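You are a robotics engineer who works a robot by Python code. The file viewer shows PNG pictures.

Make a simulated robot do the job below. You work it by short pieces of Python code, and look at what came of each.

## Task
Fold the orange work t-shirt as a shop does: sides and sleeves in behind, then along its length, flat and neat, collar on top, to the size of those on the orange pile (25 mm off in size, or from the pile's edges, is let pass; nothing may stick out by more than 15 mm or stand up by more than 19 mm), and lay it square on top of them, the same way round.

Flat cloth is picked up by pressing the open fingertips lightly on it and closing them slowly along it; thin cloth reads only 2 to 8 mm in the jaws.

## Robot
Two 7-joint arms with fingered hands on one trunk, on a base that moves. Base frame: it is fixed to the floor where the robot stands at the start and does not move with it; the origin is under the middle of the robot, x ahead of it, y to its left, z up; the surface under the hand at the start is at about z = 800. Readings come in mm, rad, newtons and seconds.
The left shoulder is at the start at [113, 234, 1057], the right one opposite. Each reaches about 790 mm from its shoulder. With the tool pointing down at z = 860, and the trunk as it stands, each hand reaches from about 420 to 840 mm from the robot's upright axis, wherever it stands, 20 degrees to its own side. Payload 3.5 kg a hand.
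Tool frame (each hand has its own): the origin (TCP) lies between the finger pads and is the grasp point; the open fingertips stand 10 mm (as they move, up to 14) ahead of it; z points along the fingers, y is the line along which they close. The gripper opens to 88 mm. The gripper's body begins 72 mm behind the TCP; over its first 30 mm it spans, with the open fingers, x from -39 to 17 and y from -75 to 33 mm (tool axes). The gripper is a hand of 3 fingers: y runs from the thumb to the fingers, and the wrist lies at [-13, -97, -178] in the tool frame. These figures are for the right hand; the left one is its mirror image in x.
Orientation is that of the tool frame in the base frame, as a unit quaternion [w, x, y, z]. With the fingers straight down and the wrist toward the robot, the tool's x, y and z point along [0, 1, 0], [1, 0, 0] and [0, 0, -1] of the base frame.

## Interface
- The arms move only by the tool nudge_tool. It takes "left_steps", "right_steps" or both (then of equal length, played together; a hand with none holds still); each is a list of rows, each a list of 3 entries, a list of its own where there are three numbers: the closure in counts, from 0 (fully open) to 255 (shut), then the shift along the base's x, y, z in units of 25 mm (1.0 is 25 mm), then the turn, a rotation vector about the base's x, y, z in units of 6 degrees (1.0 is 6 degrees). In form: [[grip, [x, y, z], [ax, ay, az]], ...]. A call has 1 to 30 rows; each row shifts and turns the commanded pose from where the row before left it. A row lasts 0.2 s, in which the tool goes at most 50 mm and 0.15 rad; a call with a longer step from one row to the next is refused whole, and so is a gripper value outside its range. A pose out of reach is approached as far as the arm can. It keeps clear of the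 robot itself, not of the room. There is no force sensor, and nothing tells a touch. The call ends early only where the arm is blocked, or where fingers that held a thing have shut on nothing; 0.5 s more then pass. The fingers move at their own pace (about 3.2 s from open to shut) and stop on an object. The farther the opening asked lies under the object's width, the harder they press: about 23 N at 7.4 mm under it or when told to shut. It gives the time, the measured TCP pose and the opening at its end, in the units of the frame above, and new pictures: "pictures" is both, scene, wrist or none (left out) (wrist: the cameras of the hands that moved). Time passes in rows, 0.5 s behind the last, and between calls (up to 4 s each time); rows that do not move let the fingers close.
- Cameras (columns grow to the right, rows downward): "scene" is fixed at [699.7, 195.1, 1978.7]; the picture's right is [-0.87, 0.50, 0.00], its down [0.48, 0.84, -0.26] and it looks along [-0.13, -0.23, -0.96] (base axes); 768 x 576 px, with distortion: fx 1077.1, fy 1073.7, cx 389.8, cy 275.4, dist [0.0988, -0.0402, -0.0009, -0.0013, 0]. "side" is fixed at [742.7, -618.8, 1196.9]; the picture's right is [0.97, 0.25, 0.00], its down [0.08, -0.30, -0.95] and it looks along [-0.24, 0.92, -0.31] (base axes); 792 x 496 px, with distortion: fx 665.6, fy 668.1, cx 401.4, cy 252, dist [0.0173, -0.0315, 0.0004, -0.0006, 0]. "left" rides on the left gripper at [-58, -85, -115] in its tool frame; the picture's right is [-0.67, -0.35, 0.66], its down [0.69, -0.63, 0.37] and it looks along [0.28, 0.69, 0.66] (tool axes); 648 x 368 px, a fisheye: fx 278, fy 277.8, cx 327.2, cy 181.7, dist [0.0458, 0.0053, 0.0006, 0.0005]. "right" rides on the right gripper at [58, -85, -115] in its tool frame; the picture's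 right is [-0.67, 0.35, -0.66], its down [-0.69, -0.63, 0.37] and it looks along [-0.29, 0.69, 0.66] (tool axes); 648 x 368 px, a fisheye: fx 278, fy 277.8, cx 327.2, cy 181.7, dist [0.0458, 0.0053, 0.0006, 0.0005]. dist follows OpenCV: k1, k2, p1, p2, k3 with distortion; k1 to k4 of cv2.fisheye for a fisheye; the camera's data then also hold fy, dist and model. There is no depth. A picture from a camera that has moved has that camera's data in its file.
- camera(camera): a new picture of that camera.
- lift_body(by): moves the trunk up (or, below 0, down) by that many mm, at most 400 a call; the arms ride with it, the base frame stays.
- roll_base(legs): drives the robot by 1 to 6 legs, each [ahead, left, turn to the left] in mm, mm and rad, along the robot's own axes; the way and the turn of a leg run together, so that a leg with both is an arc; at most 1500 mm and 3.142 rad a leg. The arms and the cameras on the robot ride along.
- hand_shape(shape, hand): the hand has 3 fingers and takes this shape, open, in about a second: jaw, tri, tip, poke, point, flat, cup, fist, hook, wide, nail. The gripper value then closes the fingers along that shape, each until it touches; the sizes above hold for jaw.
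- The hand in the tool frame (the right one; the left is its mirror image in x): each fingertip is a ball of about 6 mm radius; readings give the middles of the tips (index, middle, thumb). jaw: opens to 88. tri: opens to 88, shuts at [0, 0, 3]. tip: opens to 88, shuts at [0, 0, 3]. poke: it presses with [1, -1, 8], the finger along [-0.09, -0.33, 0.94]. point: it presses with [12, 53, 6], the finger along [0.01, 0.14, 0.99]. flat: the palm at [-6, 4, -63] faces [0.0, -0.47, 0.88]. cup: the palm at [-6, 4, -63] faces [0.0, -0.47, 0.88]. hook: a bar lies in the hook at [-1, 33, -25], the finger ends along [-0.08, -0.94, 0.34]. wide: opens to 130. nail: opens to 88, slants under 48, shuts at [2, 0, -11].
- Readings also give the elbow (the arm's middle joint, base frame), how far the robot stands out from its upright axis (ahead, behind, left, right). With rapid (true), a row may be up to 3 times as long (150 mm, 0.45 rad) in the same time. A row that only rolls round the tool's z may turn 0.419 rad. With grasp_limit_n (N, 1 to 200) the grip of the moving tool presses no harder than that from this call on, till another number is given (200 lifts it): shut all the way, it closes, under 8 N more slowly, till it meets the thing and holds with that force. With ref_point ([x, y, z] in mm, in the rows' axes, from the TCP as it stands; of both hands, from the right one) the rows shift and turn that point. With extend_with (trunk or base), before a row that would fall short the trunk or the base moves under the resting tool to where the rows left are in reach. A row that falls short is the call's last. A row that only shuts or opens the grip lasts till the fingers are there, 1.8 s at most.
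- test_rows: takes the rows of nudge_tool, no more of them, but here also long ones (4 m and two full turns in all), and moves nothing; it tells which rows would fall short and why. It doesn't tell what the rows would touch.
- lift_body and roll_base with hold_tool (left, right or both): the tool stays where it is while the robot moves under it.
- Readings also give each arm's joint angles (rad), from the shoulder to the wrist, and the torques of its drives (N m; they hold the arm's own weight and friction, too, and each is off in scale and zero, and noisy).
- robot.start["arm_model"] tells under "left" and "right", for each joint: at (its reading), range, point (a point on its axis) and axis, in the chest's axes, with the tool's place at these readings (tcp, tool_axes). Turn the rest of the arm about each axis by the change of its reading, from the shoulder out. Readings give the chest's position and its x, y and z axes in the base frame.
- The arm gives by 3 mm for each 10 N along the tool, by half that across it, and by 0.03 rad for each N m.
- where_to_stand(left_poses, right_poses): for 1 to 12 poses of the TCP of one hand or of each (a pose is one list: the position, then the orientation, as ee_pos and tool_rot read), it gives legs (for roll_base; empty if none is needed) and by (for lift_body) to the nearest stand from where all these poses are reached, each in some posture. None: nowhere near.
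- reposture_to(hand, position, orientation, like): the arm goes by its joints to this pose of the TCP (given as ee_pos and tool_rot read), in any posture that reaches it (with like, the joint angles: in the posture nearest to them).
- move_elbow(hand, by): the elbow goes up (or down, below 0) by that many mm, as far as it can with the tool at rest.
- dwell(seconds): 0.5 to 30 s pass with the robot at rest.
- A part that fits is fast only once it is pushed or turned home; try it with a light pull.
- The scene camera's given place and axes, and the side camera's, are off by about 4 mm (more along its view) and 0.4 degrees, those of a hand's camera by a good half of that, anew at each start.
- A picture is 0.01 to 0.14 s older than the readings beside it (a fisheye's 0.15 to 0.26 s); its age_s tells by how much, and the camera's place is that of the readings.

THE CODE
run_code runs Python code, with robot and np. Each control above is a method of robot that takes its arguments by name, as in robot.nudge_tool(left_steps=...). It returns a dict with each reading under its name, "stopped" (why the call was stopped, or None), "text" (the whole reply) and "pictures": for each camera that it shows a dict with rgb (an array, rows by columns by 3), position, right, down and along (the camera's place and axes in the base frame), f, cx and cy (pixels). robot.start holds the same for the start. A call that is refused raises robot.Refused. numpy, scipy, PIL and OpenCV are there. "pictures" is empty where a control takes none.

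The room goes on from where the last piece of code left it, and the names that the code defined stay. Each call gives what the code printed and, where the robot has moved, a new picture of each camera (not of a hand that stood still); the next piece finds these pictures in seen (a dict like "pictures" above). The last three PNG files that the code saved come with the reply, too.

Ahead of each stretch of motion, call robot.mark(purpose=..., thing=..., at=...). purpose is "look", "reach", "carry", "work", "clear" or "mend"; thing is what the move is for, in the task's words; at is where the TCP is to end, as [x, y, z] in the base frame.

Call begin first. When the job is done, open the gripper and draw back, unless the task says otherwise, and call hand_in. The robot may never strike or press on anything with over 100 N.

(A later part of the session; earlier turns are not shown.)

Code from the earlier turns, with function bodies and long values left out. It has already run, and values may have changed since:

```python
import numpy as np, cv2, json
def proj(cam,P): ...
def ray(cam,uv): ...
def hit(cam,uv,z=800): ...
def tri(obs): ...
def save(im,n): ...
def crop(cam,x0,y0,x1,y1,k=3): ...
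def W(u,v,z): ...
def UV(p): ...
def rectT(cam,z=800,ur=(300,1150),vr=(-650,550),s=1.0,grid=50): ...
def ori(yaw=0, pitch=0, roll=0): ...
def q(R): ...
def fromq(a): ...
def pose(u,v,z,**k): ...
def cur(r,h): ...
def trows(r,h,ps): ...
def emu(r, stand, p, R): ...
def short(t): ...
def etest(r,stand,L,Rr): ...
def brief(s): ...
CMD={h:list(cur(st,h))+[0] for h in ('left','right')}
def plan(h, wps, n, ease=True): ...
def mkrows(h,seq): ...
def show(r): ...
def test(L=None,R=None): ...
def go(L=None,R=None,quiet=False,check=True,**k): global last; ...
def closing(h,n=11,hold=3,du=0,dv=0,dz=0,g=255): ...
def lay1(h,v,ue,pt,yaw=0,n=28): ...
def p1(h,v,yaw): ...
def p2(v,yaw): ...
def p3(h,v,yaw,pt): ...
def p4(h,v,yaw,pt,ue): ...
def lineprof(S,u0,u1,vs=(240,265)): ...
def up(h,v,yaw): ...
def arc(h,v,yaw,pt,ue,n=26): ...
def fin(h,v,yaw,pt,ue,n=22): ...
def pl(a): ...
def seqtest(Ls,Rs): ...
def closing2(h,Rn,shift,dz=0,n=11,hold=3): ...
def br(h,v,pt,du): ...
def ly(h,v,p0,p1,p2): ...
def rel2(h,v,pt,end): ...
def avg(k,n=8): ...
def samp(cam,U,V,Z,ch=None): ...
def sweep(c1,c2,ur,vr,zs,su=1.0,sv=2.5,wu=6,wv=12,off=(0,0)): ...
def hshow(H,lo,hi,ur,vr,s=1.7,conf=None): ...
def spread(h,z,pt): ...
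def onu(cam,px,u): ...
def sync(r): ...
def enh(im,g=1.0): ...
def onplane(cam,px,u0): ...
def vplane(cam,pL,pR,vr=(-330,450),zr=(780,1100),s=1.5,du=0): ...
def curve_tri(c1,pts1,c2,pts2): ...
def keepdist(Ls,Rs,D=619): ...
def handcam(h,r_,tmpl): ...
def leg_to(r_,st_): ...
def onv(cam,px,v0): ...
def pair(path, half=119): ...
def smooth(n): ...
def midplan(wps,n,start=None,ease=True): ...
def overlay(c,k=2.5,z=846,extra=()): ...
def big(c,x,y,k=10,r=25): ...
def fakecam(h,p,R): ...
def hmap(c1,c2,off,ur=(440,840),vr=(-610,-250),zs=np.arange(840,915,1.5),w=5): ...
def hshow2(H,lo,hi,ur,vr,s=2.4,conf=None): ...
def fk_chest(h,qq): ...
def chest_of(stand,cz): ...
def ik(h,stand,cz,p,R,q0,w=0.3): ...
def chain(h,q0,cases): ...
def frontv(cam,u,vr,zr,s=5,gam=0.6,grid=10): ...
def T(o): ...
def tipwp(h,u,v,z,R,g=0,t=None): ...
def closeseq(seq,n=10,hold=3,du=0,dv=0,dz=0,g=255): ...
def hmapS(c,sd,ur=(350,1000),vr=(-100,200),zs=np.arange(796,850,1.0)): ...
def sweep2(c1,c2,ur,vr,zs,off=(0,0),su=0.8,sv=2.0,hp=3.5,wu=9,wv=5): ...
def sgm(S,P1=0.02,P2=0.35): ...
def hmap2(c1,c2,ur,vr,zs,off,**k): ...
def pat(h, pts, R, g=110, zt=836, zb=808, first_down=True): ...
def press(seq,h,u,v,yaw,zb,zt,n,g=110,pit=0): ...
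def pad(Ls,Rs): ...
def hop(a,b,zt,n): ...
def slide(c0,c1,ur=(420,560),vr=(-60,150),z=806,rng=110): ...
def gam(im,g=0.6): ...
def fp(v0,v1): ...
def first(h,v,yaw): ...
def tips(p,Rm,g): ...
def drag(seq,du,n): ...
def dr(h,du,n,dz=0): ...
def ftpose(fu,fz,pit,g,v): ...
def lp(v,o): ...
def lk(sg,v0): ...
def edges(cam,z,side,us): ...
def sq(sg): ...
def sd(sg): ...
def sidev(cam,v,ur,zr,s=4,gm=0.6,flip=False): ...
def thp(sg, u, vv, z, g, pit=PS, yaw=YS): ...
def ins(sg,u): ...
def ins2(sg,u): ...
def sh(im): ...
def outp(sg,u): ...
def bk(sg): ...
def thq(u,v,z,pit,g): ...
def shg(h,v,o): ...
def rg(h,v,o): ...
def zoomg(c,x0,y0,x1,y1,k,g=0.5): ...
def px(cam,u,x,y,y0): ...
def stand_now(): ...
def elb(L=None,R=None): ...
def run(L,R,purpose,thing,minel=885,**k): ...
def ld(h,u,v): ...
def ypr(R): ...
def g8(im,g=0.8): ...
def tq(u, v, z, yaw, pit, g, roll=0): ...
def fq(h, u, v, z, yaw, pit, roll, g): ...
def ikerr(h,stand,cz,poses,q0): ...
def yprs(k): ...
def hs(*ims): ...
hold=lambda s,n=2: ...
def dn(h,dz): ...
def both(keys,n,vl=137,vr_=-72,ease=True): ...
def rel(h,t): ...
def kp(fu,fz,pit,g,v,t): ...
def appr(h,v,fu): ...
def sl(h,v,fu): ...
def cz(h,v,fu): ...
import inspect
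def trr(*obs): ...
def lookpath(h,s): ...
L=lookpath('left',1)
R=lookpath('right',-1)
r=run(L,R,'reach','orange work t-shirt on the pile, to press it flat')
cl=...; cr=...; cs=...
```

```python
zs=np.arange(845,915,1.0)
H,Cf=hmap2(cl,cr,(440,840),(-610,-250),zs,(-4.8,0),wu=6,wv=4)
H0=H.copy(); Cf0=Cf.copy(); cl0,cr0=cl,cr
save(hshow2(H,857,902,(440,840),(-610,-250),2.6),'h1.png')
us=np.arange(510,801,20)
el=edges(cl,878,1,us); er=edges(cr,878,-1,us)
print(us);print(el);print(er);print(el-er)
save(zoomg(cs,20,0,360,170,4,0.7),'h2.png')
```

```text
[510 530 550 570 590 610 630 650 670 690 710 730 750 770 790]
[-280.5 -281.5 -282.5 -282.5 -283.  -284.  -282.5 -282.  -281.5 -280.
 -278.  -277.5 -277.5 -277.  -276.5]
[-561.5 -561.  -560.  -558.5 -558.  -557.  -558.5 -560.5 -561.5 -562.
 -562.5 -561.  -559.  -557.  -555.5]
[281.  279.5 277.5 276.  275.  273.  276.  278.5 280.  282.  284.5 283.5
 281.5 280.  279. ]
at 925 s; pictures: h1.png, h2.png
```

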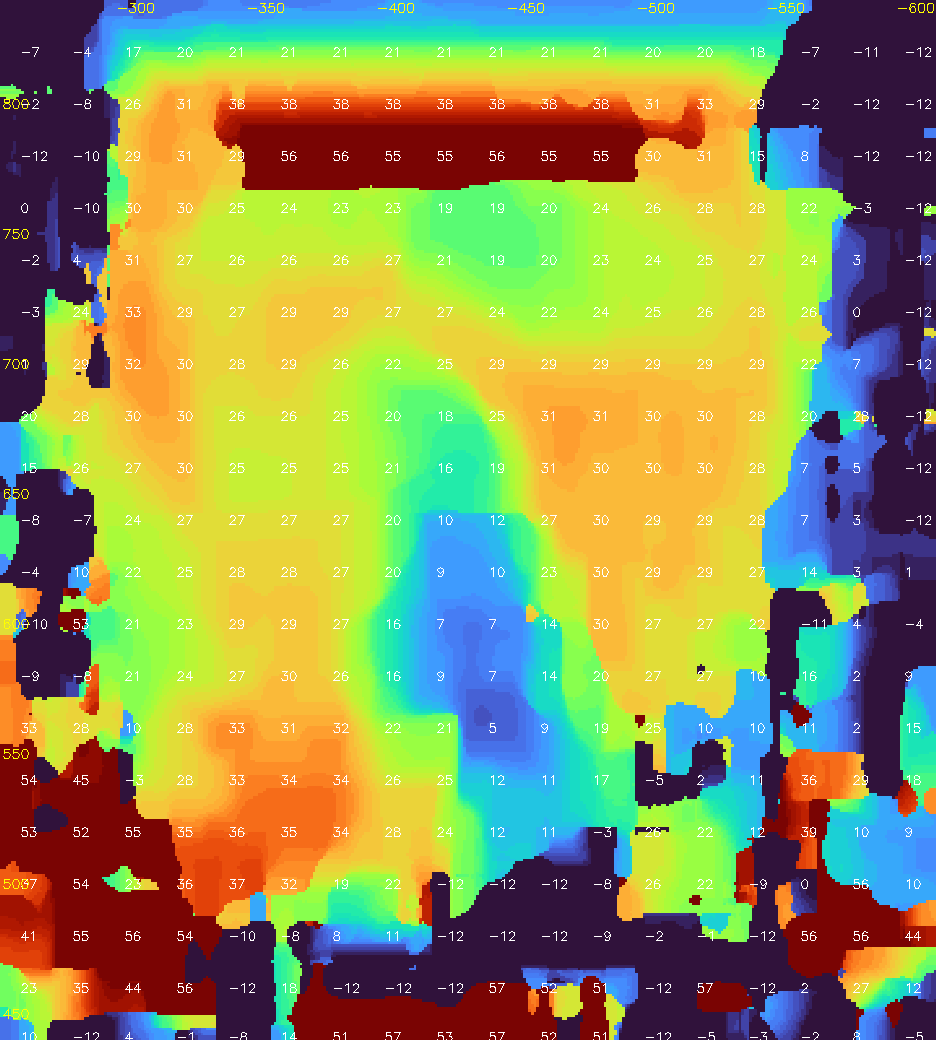

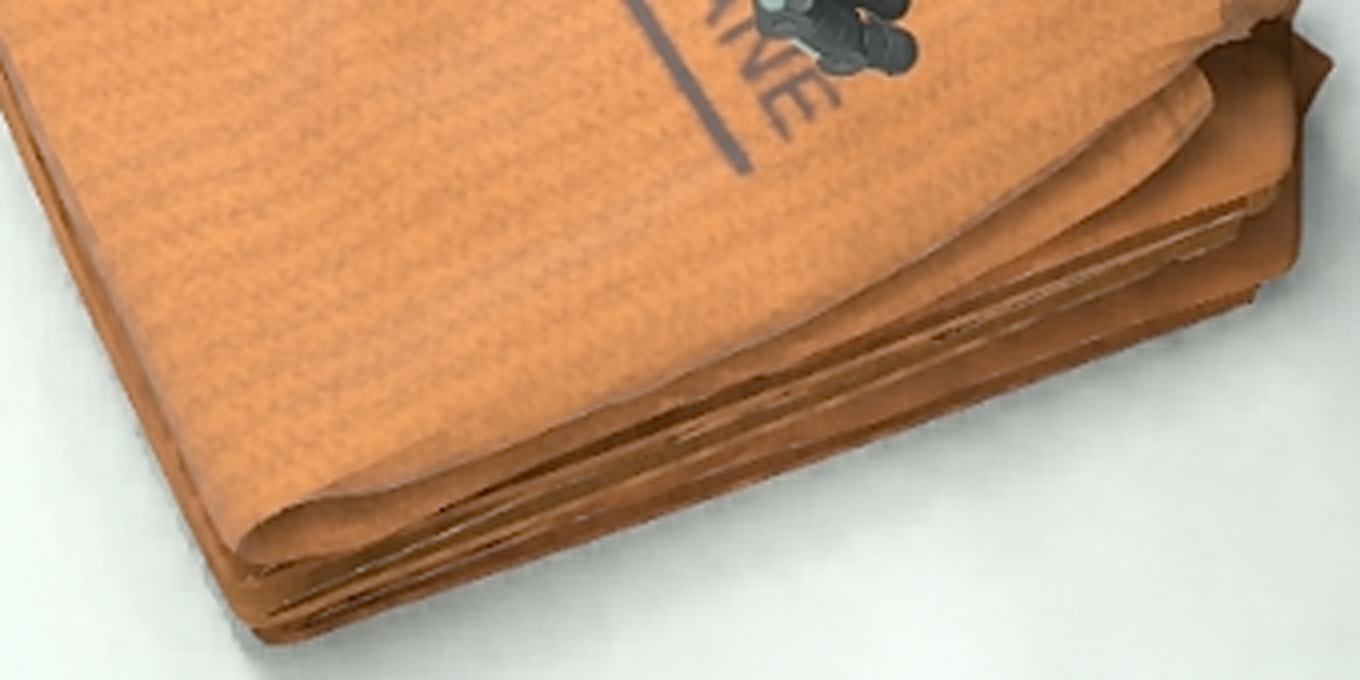

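```python
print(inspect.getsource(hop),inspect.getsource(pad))
for u_ in (525,535,550):
  for pit in (0,8):
    L=press([],'left',u_,-334,-10,869,915,12,pit=pit); R=press([],'right',u_,-518,10,869,915,12,pit=pit)
    print(u_,pit,brief(test(L,R)),elb(L,R))
L=press([],'left',762,-310,0,869,915,14); R=press([],'right',762,-520,0,869,915,14); print(brief(test(L,R)),elb(L,R))
```

```text
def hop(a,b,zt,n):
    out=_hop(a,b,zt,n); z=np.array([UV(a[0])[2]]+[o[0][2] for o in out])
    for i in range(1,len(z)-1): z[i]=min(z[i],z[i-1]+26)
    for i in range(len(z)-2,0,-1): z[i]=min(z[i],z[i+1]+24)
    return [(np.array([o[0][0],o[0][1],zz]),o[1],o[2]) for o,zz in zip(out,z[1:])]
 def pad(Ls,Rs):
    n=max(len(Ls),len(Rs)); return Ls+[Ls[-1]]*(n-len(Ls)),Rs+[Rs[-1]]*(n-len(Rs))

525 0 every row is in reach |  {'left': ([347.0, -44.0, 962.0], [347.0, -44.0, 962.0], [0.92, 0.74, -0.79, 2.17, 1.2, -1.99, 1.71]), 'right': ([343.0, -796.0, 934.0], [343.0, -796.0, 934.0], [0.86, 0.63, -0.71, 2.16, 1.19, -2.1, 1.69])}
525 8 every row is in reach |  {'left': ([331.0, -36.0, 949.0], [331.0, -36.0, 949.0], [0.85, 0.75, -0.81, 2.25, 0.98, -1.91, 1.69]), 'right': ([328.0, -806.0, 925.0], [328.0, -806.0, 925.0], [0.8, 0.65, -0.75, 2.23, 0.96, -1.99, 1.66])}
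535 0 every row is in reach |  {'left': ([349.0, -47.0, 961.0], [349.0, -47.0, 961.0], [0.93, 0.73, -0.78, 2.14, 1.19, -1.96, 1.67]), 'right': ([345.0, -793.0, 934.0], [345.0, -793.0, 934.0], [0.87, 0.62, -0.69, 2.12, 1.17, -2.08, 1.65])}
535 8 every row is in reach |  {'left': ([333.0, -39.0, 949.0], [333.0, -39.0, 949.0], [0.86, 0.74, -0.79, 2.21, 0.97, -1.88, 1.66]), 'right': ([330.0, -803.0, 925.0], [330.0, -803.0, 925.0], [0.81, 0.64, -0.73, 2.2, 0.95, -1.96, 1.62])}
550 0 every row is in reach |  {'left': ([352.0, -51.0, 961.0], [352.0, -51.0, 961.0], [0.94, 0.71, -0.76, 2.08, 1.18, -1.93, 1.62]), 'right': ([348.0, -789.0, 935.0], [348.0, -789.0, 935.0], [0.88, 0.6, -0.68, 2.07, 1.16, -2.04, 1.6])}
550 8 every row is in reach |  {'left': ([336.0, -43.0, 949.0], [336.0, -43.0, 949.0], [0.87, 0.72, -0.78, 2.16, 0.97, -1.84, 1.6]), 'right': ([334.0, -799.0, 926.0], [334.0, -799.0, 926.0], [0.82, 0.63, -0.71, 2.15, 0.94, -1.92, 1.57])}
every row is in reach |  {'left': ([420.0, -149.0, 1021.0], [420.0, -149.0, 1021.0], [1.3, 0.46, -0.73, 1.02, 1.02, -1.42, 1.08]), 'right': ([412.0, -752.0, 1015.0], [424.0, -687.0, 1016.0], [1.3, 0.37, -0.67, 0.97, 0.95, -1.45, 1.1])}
at 925 s; pictures: scene, side
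```

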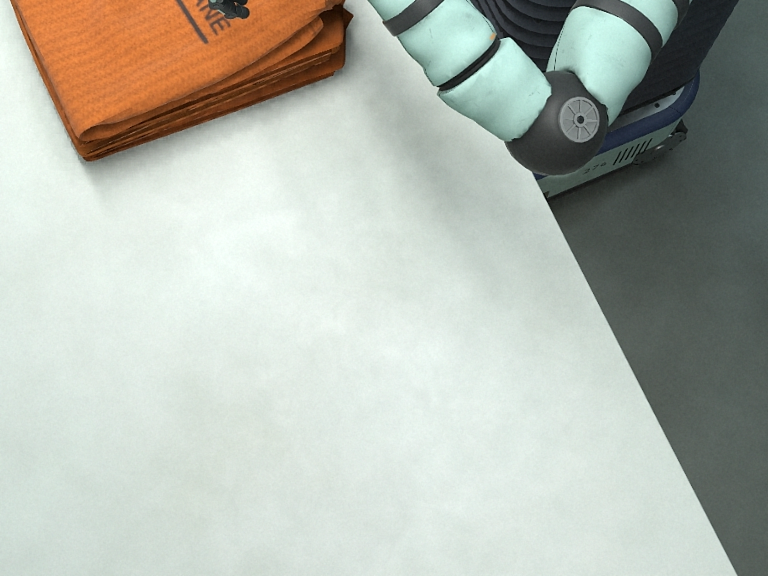

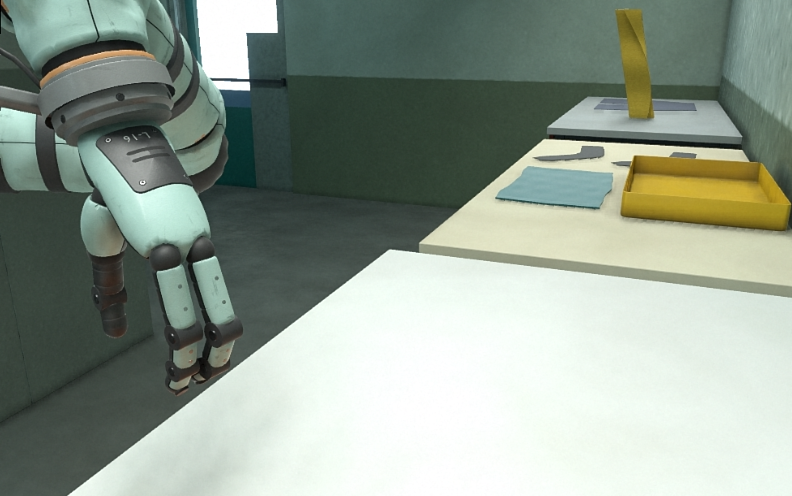

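```python
L=hold(press([],'left',531,-330,-8,870,915,10),2); R=hold(press([],'right',531,-520,8,870,915,10),2)
L=hold(press(L,'left',548,-366,-10,870,912,8),2); R=hold(press(R,'right',645,-516,6,870,912,8),2)
print(len(L),len(R),[UV(a[0]).round(0).tolist() for a in L])
r=run(L,R,'work','orange work t-shirt on the pile: press it flat')
```

```text
26 26 [[565.0, -270.0, 1020.0], [564.0, -272.0, 1004.0], [560.0, -279.0, 989.0], [555.0, -288.0, 973.0], [548.0, -300.0, 958.0], [541.0, -312.0, 943.0], [536.0, -321.0, 927.0], [532.0, -328.0, 915.0], [531.0, -330.0, 905.0], [531.0, -330.0, 881.0], [531.0, -330.0, 870.0], [531.0, -330.0, 870.0], [531.0, -330.0, 870.0], [531.0, -330.0, 870.0], [531.0, -330.0, 896.0], [532.0, -333.0, 912.0], [535.0, -339.0, 912.0], [539.0, -348.0, 912.0], [544.0, -357.0, 912.0], [547.0, -363.0, 912.0], [548.0, -366.0, 899.0], [548.0, -366.0, 881.0], [548.0, -366.0, 870.0], [548.0, -366.0, 870.0], [548.0, -366.0, 870.0], [548.0, -366.0, 870.0]]
left uvz [ 545.8 -365.5  875.2] err [-2.2  0.5  5.2] rot [-0.2 -0.7  0.2] w 47.4 tips [[-5.3, 29.3, 2.9], [9.0, 31.1, 2.2], [-0.3, -30.5, 2.3]] 
   q [1.018, 0.637, -0.831, 2.056, 1.187, -1.997, 1.728] tq [8.87, 1.37, 0.44, 0.32, 1.15, 0.1, 0.0]
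right uvz [ 643.7 -515.4  876.9] err [-1.3  0.6  6.9] rot [-0.  -0.8 -0.1] w 49.5 tips [[4.5, 30.8, 3.6], [-9.1, 31.3, 2.7], [1.0, -32.0, 2.3]] 
   q [1.028, 0.522, -0.634, 1.688, 1.061, -1.847, 1.389] tq [6.34, 2.84, 0.27, -0.85, 0.74, -0.18, -0.08]
t 930.2 stopped None chest [29.2, -435.7, 1117.1] base [5.7, -435.9, -0.108]
elbows [369. -74. 966.] [ 380. -752.  959.] pred [[369.0, -75.0, 967.0], [384.0, -759.0, 965.0]]
at 930 s; pictures: scene, right, left, side
```

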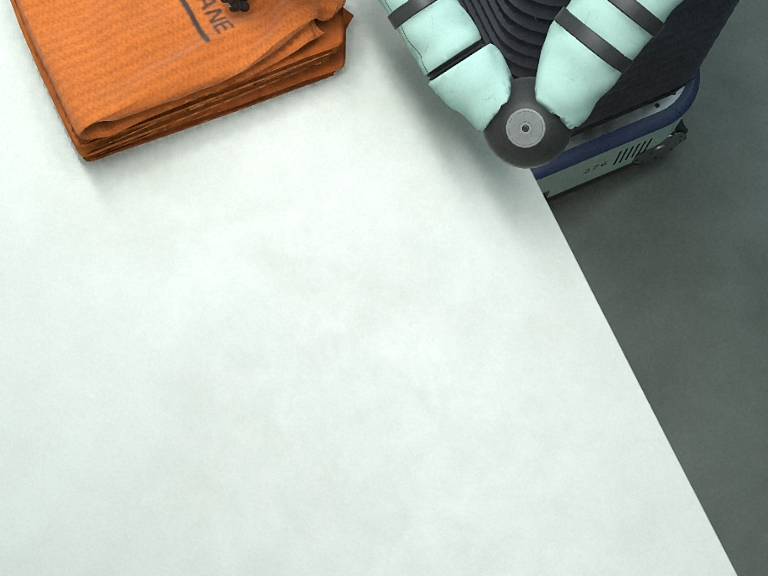

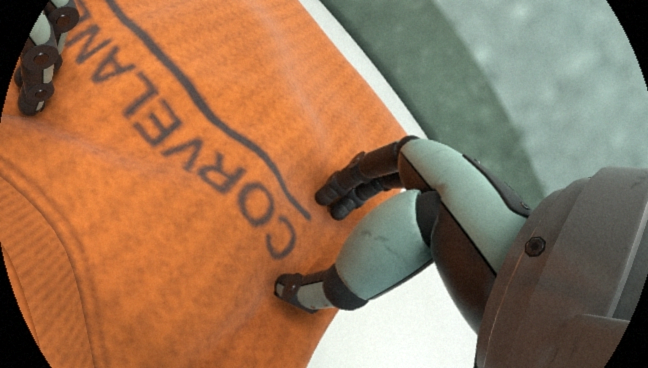

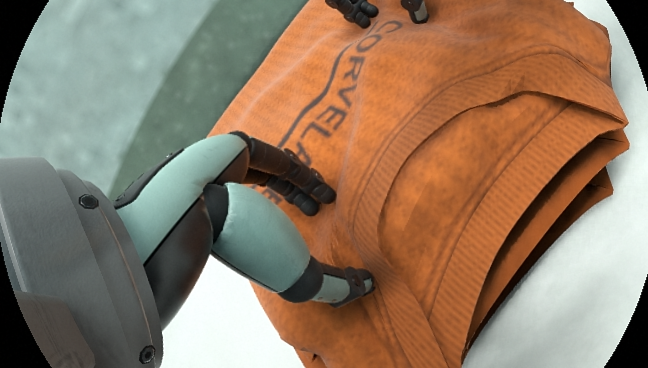

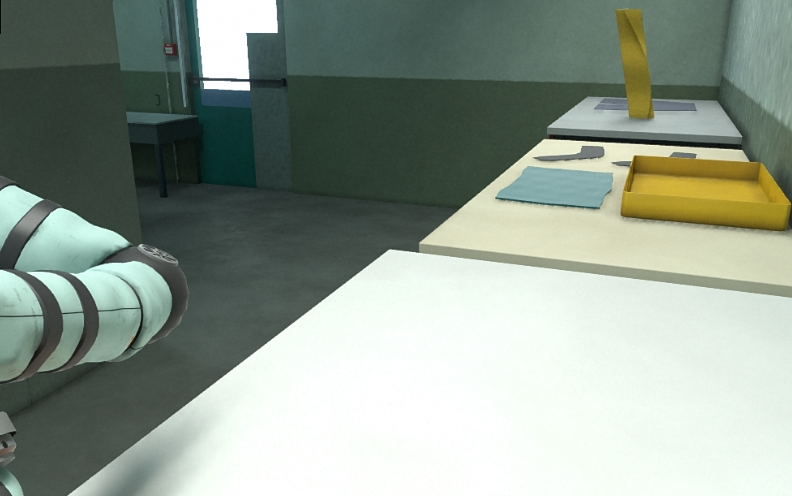

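```python
L=hold(press([],'left',688,-308,-4,872,912,9),2); R=hold(press([],'right',662,-474,12,872,912,9),2)
L=hold(press(L,'left',760,-314,0,872,912,8),2); R=hold(press(R,'right',762,-518,0,872,912,8),2)
r=run(L,R,'work','orange work t-shirt on the pile: press it flat')
if r and not r['stopped']:
    def outp2(h,s):
        p=UV(CMD[h][0])
        return plan(h,[(p[0],p[1],905,ori(0,0),110,2),(p[0]-25,p[1]+s*10,950,ori(-s*3,-2),110,4.5),(565,-420+s*150,1035,ori(-s*14,-12),110,13)],13,ease=False)
    r=run(outp2('left',1),outp2('right',-1),'clear','orange work t-shirt on the pile')
    cs=avg('scene',6); cl=avg('left',10); cr=avg('right',10)
    H,Cf=hmap2(cl,cr,(440,840),(-610,-250),zs,(-4.8,0),wu=6,wv=4)
    save(hshow2(H,857,902,(440,840),(-610,-250),2.6),'h2.png')
    save(hs(rectT(cl,878,(430,850),(-600,-240),2,20),rectT(cr,878,(430,850),(-600,-240),2,20)),'h1.png')
    el=edges(cl,878,1,us); er=edges(cr,878,-1,us)
    print(us);print(el);print(er);print(el-er)
    save(zoomg(cs,20,0,360,170,4,0.7),'h3.png')
```

```text
left uvz [ 758.2 -313.9  876.1] err [-1.8  0.1  4.1] rot [-0.1 -0.4 -0.3] w 51.1 tips [[-4.8, 30.6, 4.1], [9.8, 31.0, 3.7], [0.3, -31.2, 3.1]] 
   q [1.293, 0.457, -0.712, 1.058, 1.016, -1.459, 1.107] tq [16.36, 1.51, 1.63, 1.56, 0.57, -0.22, 0.02]
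right uvz [ 760.5 -517.1  876.9] err [-1.5  0.9  4.9] rot [-0.2 -0.5  0.2] w 49.5 tips [[4.5, 31.3, 2.6], [-8.8, 29.9, 2.9], [-0.1, -31.9, 3.2]] 
   q [1.295, 0.367, -0.634, 1.009, 0.929, -1.496, 1.107] tq [11.79, 2.3, 1.47, 0.44, 0.2, -0.18, -0.09]
t 938.1 stopped None chest [30.9, -435.8, 1117.1] base [5.7, -435.9, -0.108]
elbows [ 418. -147. 1020.] [ 421. -685. 1014.] pred [[421.0, -149.0, 1023.0], [425.0, -685.0, 1017.0]]
left uvz [ 563.3 -269.4 1035.9] err [-1.7  0.6  0.9] rot [-0.   0.   0.1] w 49.5 tips [[-6.2, 31.0, 3.4], [9.9, 30.9, 3.8], [0.3, -31.2, 3.1]] 
   q [1.356, 0.962, -0.621, 1.906, 2.037, -2.211, 1.606] tq [18.71, 2.98, 3.5, 0.59, -0.02, 0.0, 0.06]
right uvz [ 563.2 -569.8 1036.1] err [-1.8  0.2  1.1] rot [-0.1  0.  -0.3] w 50.6 tips [[4.5, 31.3, 2.6], [-8.7, 30.5, 3.2], [-0.1, -31.9, 3.2]] 
   q [1.332, 0.86, -0.557, 1.902, 2.065, -2.368, 1.726] tq [13.83, 4.35, 4.72, -0.54, -0.23, -0.02, 0.0]
t 941.8 stopped None chest [33.1, -436.0, 1116.4] base [5.7, -435.9, -0.108]
elbows [ 385.  -20. 1100.] [ 400. -816. 1082.] pred [[384.0, -20.0, 1101.0], [402.0, -818.0, 1083.0]]
[510 530 550 570 590 610 630 650 670 690 710 730 750 770 790]
[-282.  -282.  -283.  -283.  -283.5 -284.  -282.5 -281.  -279.  -278.
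 -276.  -275.  -276.  -277.  -276. ]
[-561.  -561.  -560.  -559.  -558.5 -557.5 -558.  -560.5 -562.5 -562.5
 -562.  -561.  -560.  -557.5 -555. ]
[279.  279.  277.  276.  275.  273.5 275.5 279.5 283.5 284.5 286.  286.
 284.  280.5 279. ]
at 942 s; pictures: scene, right, left, side, h2.png, h1.png, h3.png
```

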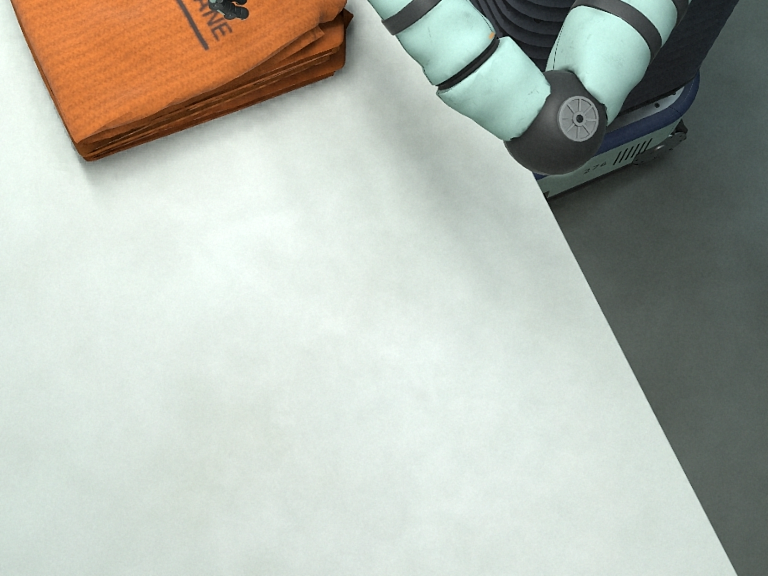

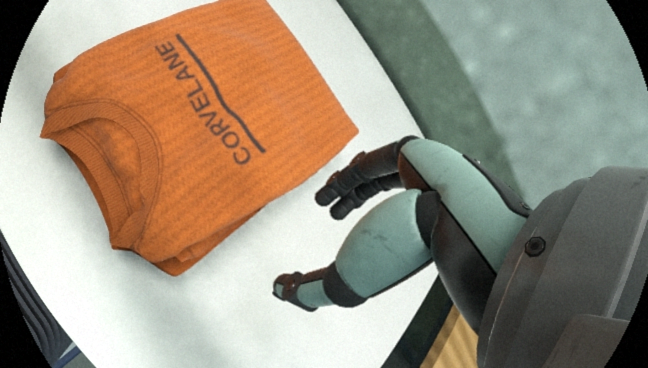

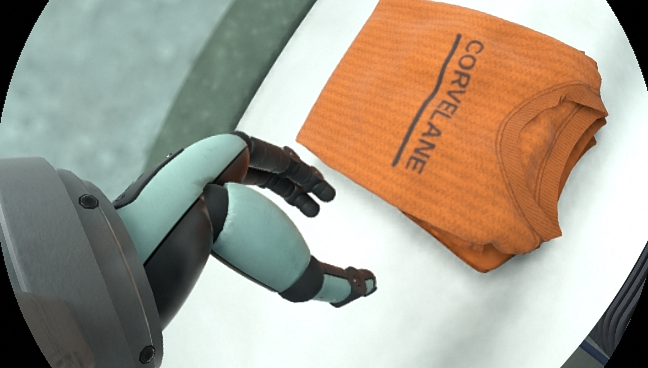

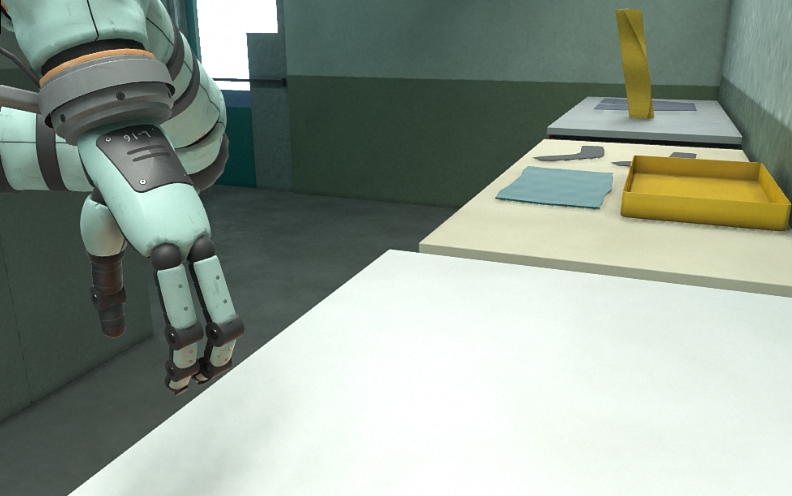

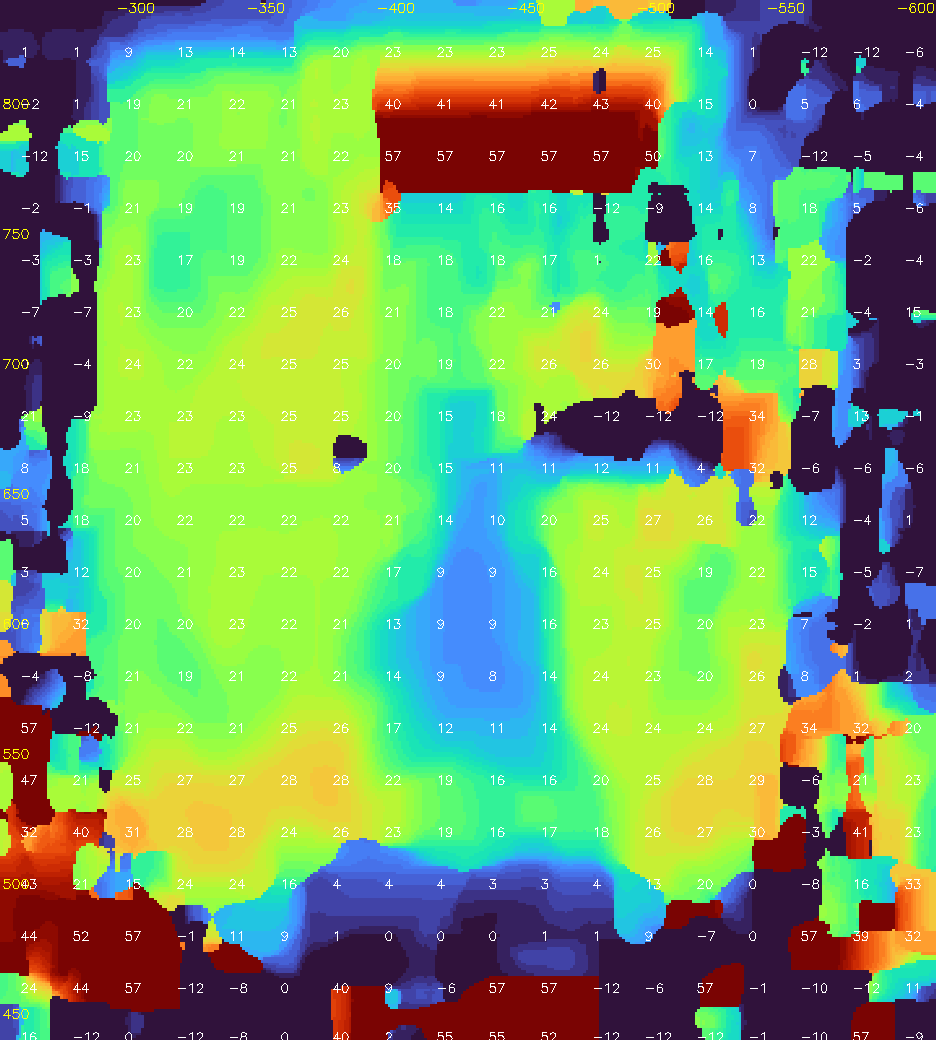

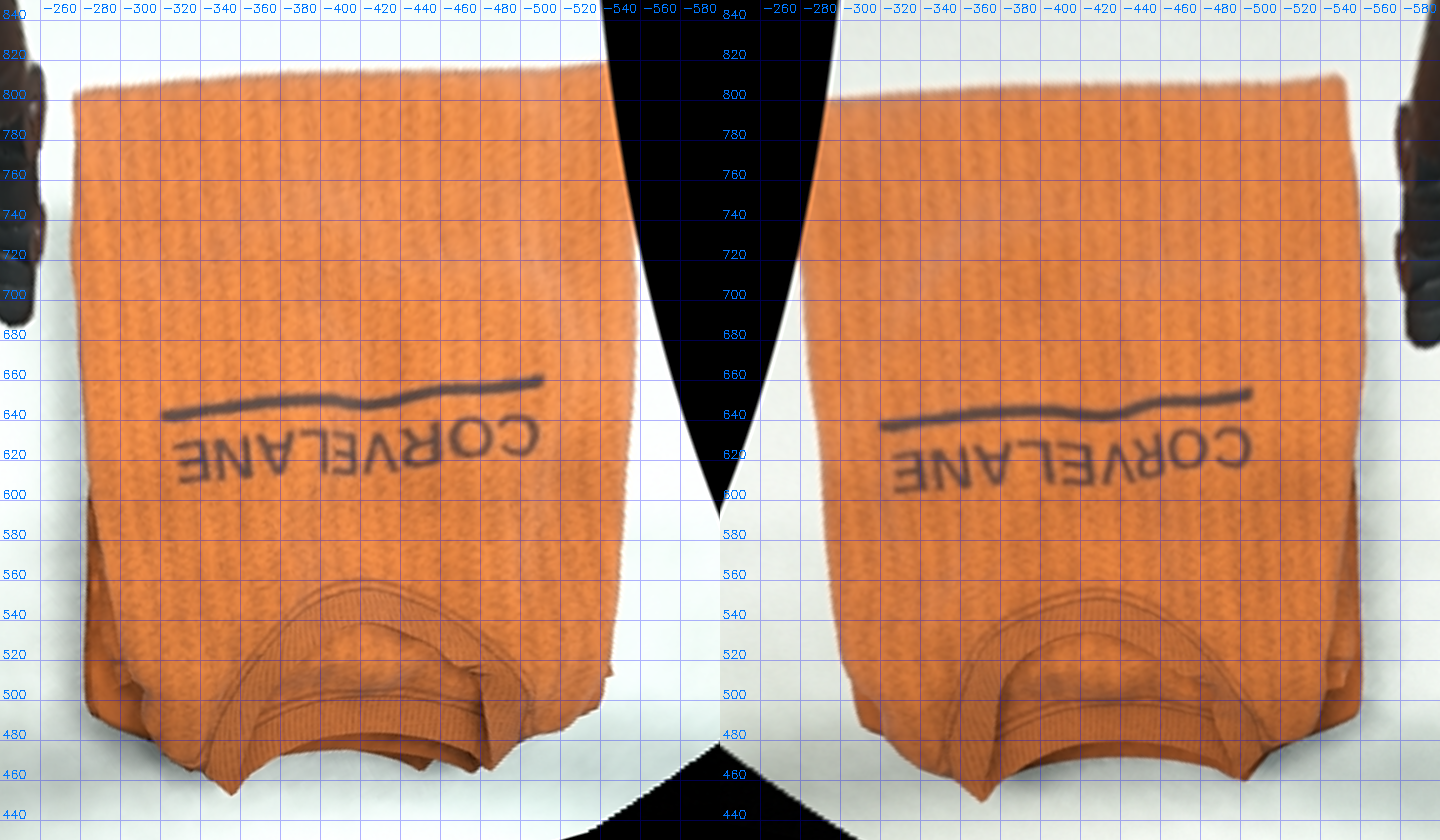

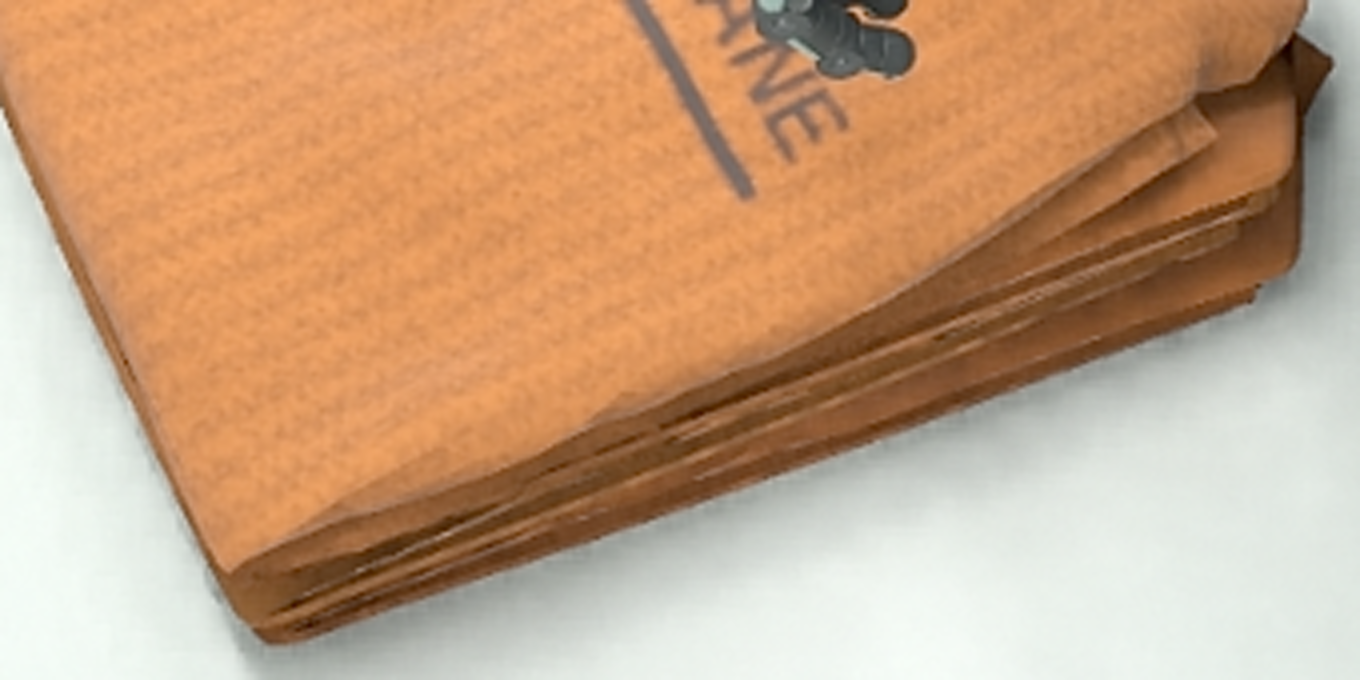

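```python
best=None
Ss=[sweep2(cl,cr,(440,840),(-610,-250),zs,off=(o,0),wu=6,wv=4) for o in (-4,-5,-6,-7)]
print([float(np.mean(S_.max(0)[40:300,60:280])) for S_ in Ss],[float(np.mean(S_.min(0)[40:300,60:280])) for S_ in Ss])
S_=np.maximum.reduce(Ss); kk=sgm(S_); H=zs[kk]
save(hshow2(H,857,902,(440,840),(-610,-250),2.6),'h2.png')
save(hs(zoomg(cl,420,20,620,290,4,0.7),zoomg(cr,25,40,225,310,4,0.7)),'h1.png')
```

```text
[0.5339429378509521, 0.7481091022491455, 0.8211044073104858, 0.6660645604133606] [-0.31081825494766235, -0.29912614822387695, -0.30634376406669617, -0.31753161549568176]
at 942 s; pictures: h2.png, h1.png
```

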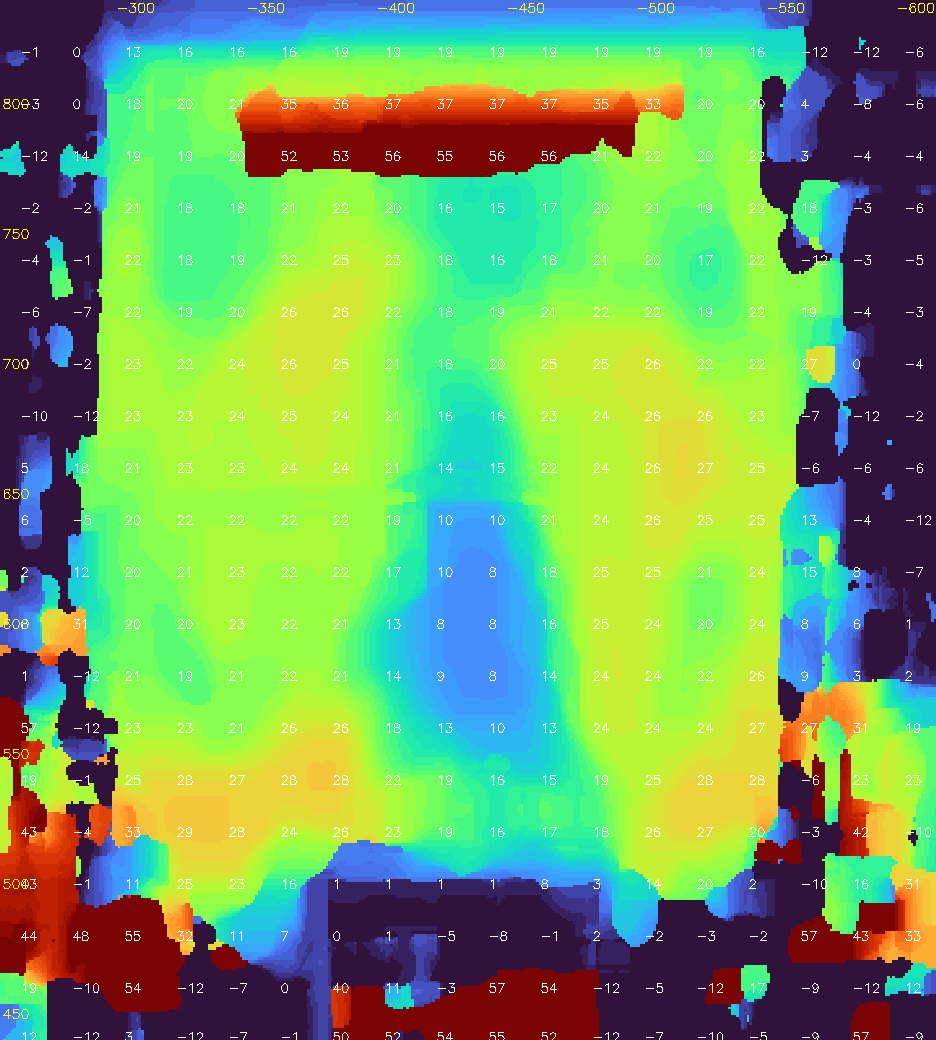

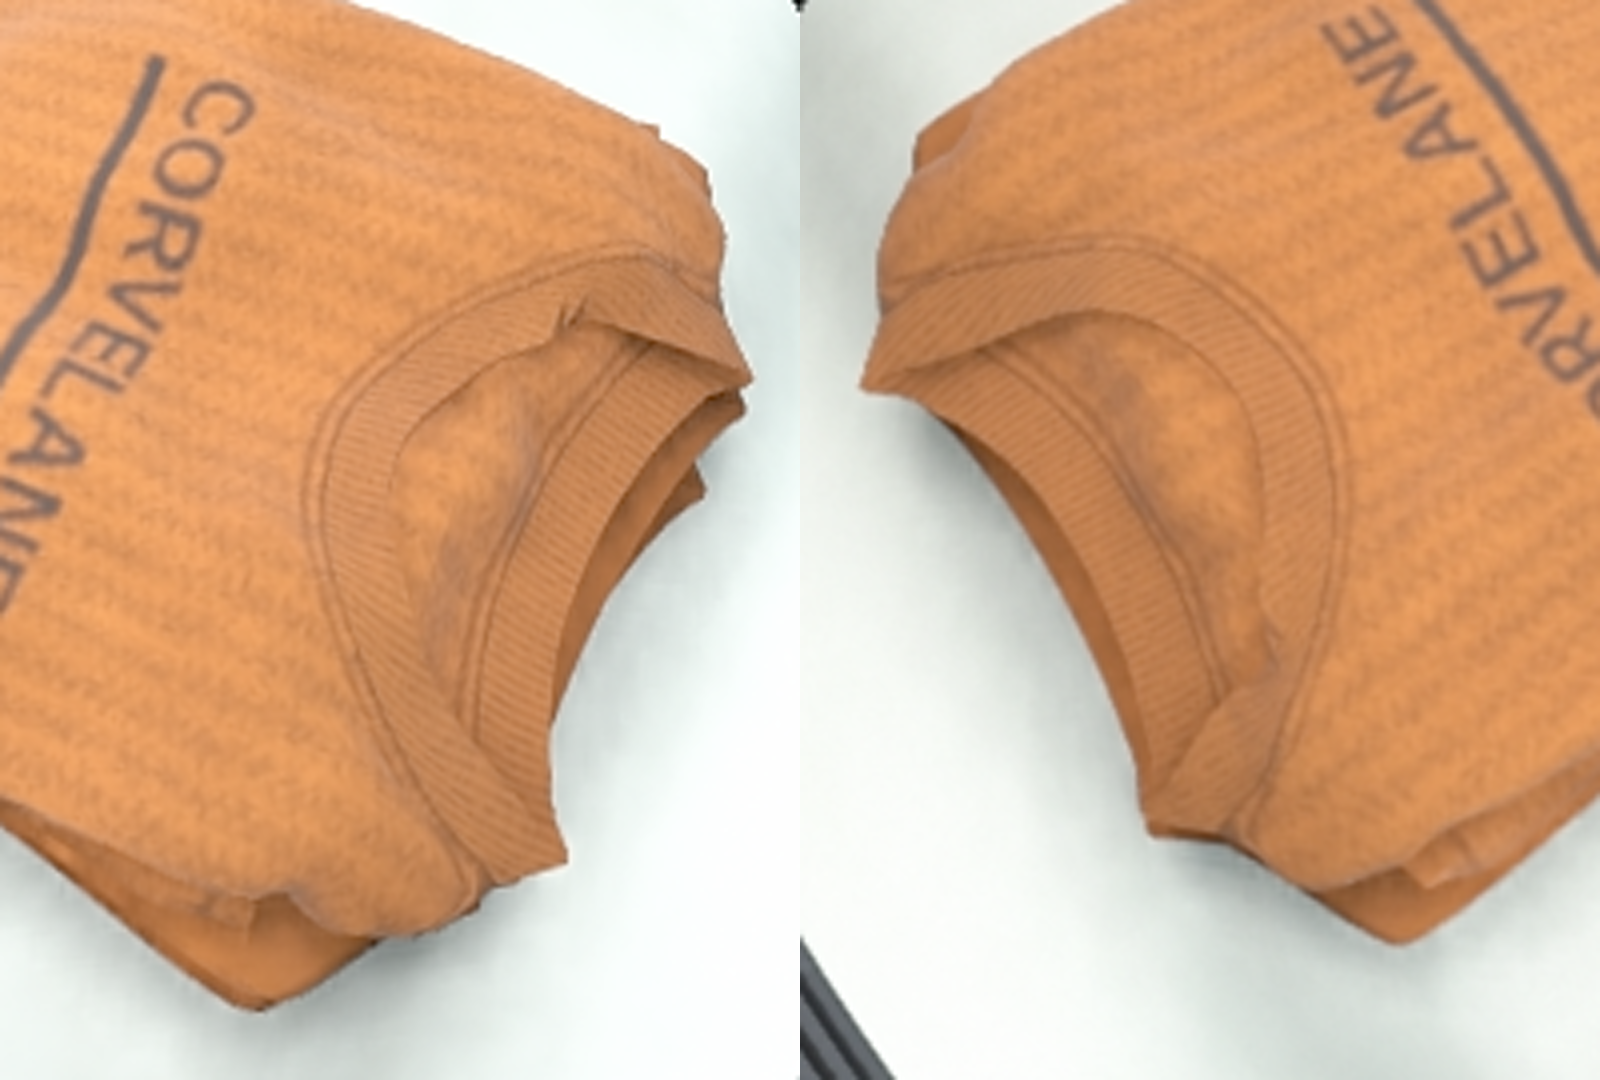

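```python
Lp=lambda x,y:(cl,(420+x/4,20+y/4)); Rp=lambda x,y:(cr,(25+(x-800)/4,40+y/4))
for nm,o in (('L collar tip',[Lp(567,860),Rp(861,388)]),('R collar tip',[Lp(752,378),Rp(1152,828)]),('R pile tip',[Lp(746,414),Rp(1153,836)]),('R hem corner',[Lp(657,127),Rp(1422,887)]),('L hem corner',[Lp(247,937),(cs,(20+1216/4,138/4))])):
    p,e=tri(o); print(nm,UV(p).round(1),e)
def hz(o,z): return UV(hit(o[0],o[1],z)[0]).round(1)
print('pile shoulder L',hz(Lp(255,1010),850),'R',hz(Rp(1400,945),850))
print('my shoulder L',hz(Lp(275,895),878),hz(Lp(350,935),872),'R',hz(Rp(1305,888),872),hz(Rp(1460,820),878))
print('fold corners',hz((cl,(296,141)),872),hz((cr,(358,131)),872),'scene',hz((cs,(20+232/4,572/4)),870),'pile',hz((cs,(20+232/4,600/4)),853))
# outlines of both layers
save(hs(rectT(cl,866,(440,640),(-380,-260),5,10),rectT(cr,866,(440,640),(-580,-460),5,10)),'h1.png')
save(rectT(cs,864,(440,840),(-460,-240),2.5,10),'h2.png')
```

```text
L collar tip [ 447.7 -359.4  855.1] [[1.1, 0.7], [1.1, -0.6]]
R collar tip [ 460.5 -500.1  853.5] [[1.6, 0.7], [1.5, -1.0]]
R pile tip [ 456.9 -500.3  834. ] [[1.0, 0.5], [1.0, -0.7]]
R hem corner [ 509.8 -551.7  870.2] [[2.5, 1.1], [2.4, -1.9]]
L hem corner [ 506.4 -297.2  866.1] [[-0.0, -0.0], [0.0, -0.0]]
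pile shoulder L [ 493.6 -282.3  850. ] R [ 493.6 -562.1  850. ]
my shoulder L [ 506.1 -309.8  878. ] [ 485.5 -312.6  872. ] R [ 483.  -534.6  872. ] [ 524.  -543.6  878. ]
fold corners [ 806.4 -275.6  872. ] [ 817. -551.  872.] scene [ 804.2 -279.7  870. ] pile [ 809.  -280.3  853. ]
at 942 s; pictures: h1.png, h2.png
```

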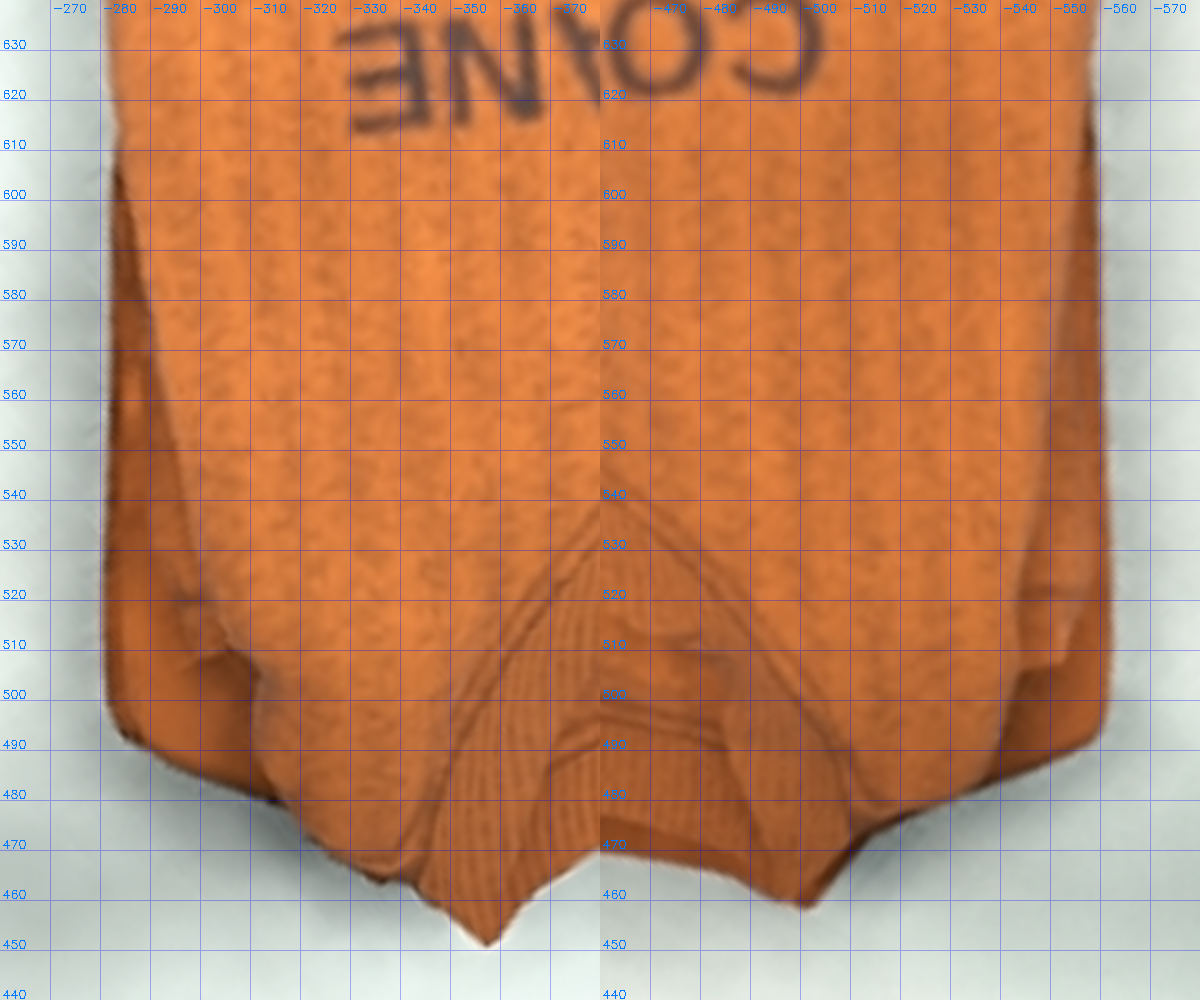

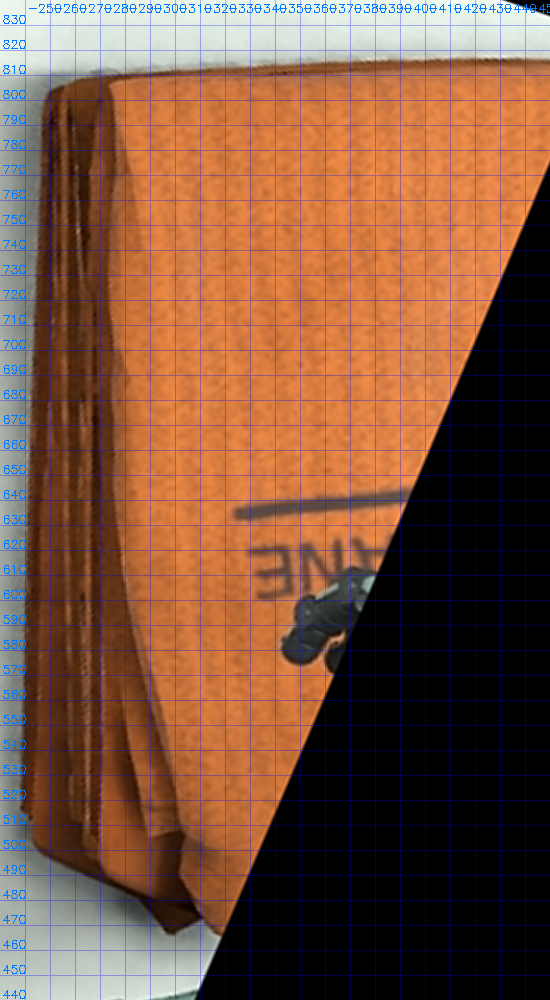

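```python
L=plan('left',[(560,-225,1095,ori(-14,-8),0)],8); R=plan('right',[(560,-615,1095,ori(14,-8),0)],8)
r=run(L,R,'clear','orange work t-shirt on the pile')
if r:
    cs=avg('scene',6); cl=avg('left',10); cr=avg('right',10)
    save(hs(rectT(cl,878,(430,850),(-600,-240),2,20),rectT(cr,878,(430,850),(-600,-240),2,20)),'h1.png')
```

```text
left uvz [ 558.2 -225.  1096.7] err [-1.8  0.   1.7] rot [ 0.  -0.1  0. ] w 88.1 tips [[-5.0, 50.2, 1.2], [8.4, 49.6, 2.6], [-0.6, -50.2, 0.5]] 
   q [1.391, 1.103, -0.513, 1.909, 2.155, -2.234, 1.538] tq [17.04, 2.71, 3.38, -0.2, -0.18, 0.0, 0.05]
right uvz [ 558.1 -614.8 1096.2] err [-1.9  0.2  1.2] rot [ 0.1  0.2 -0.2] w 87.6 tips [[4.8, 49.0, 1.5], [-8.9, 49.6, 2.5], [0.3, -50.0, 0.9]] 
   q [1.377, 1.012, -0.459, 1.913, 2.192, -2.379, 1.667] tq [12.58, 4.84, 4.65, -1.14, -0.3, 0.0, -0.01]
t 944.4 stopped None chest [32.6, -436.0, 1117.3] base [5.7, -435.9, -0.108]
elbows [ 362.    9. 1131.] [ 380. -848. 1117.] pred [[364.0, 6.0, 1127.0], [386.0, -847.0, 1112.0]]
at 944 s; pictures: scene, right, left, side, h1.png
```

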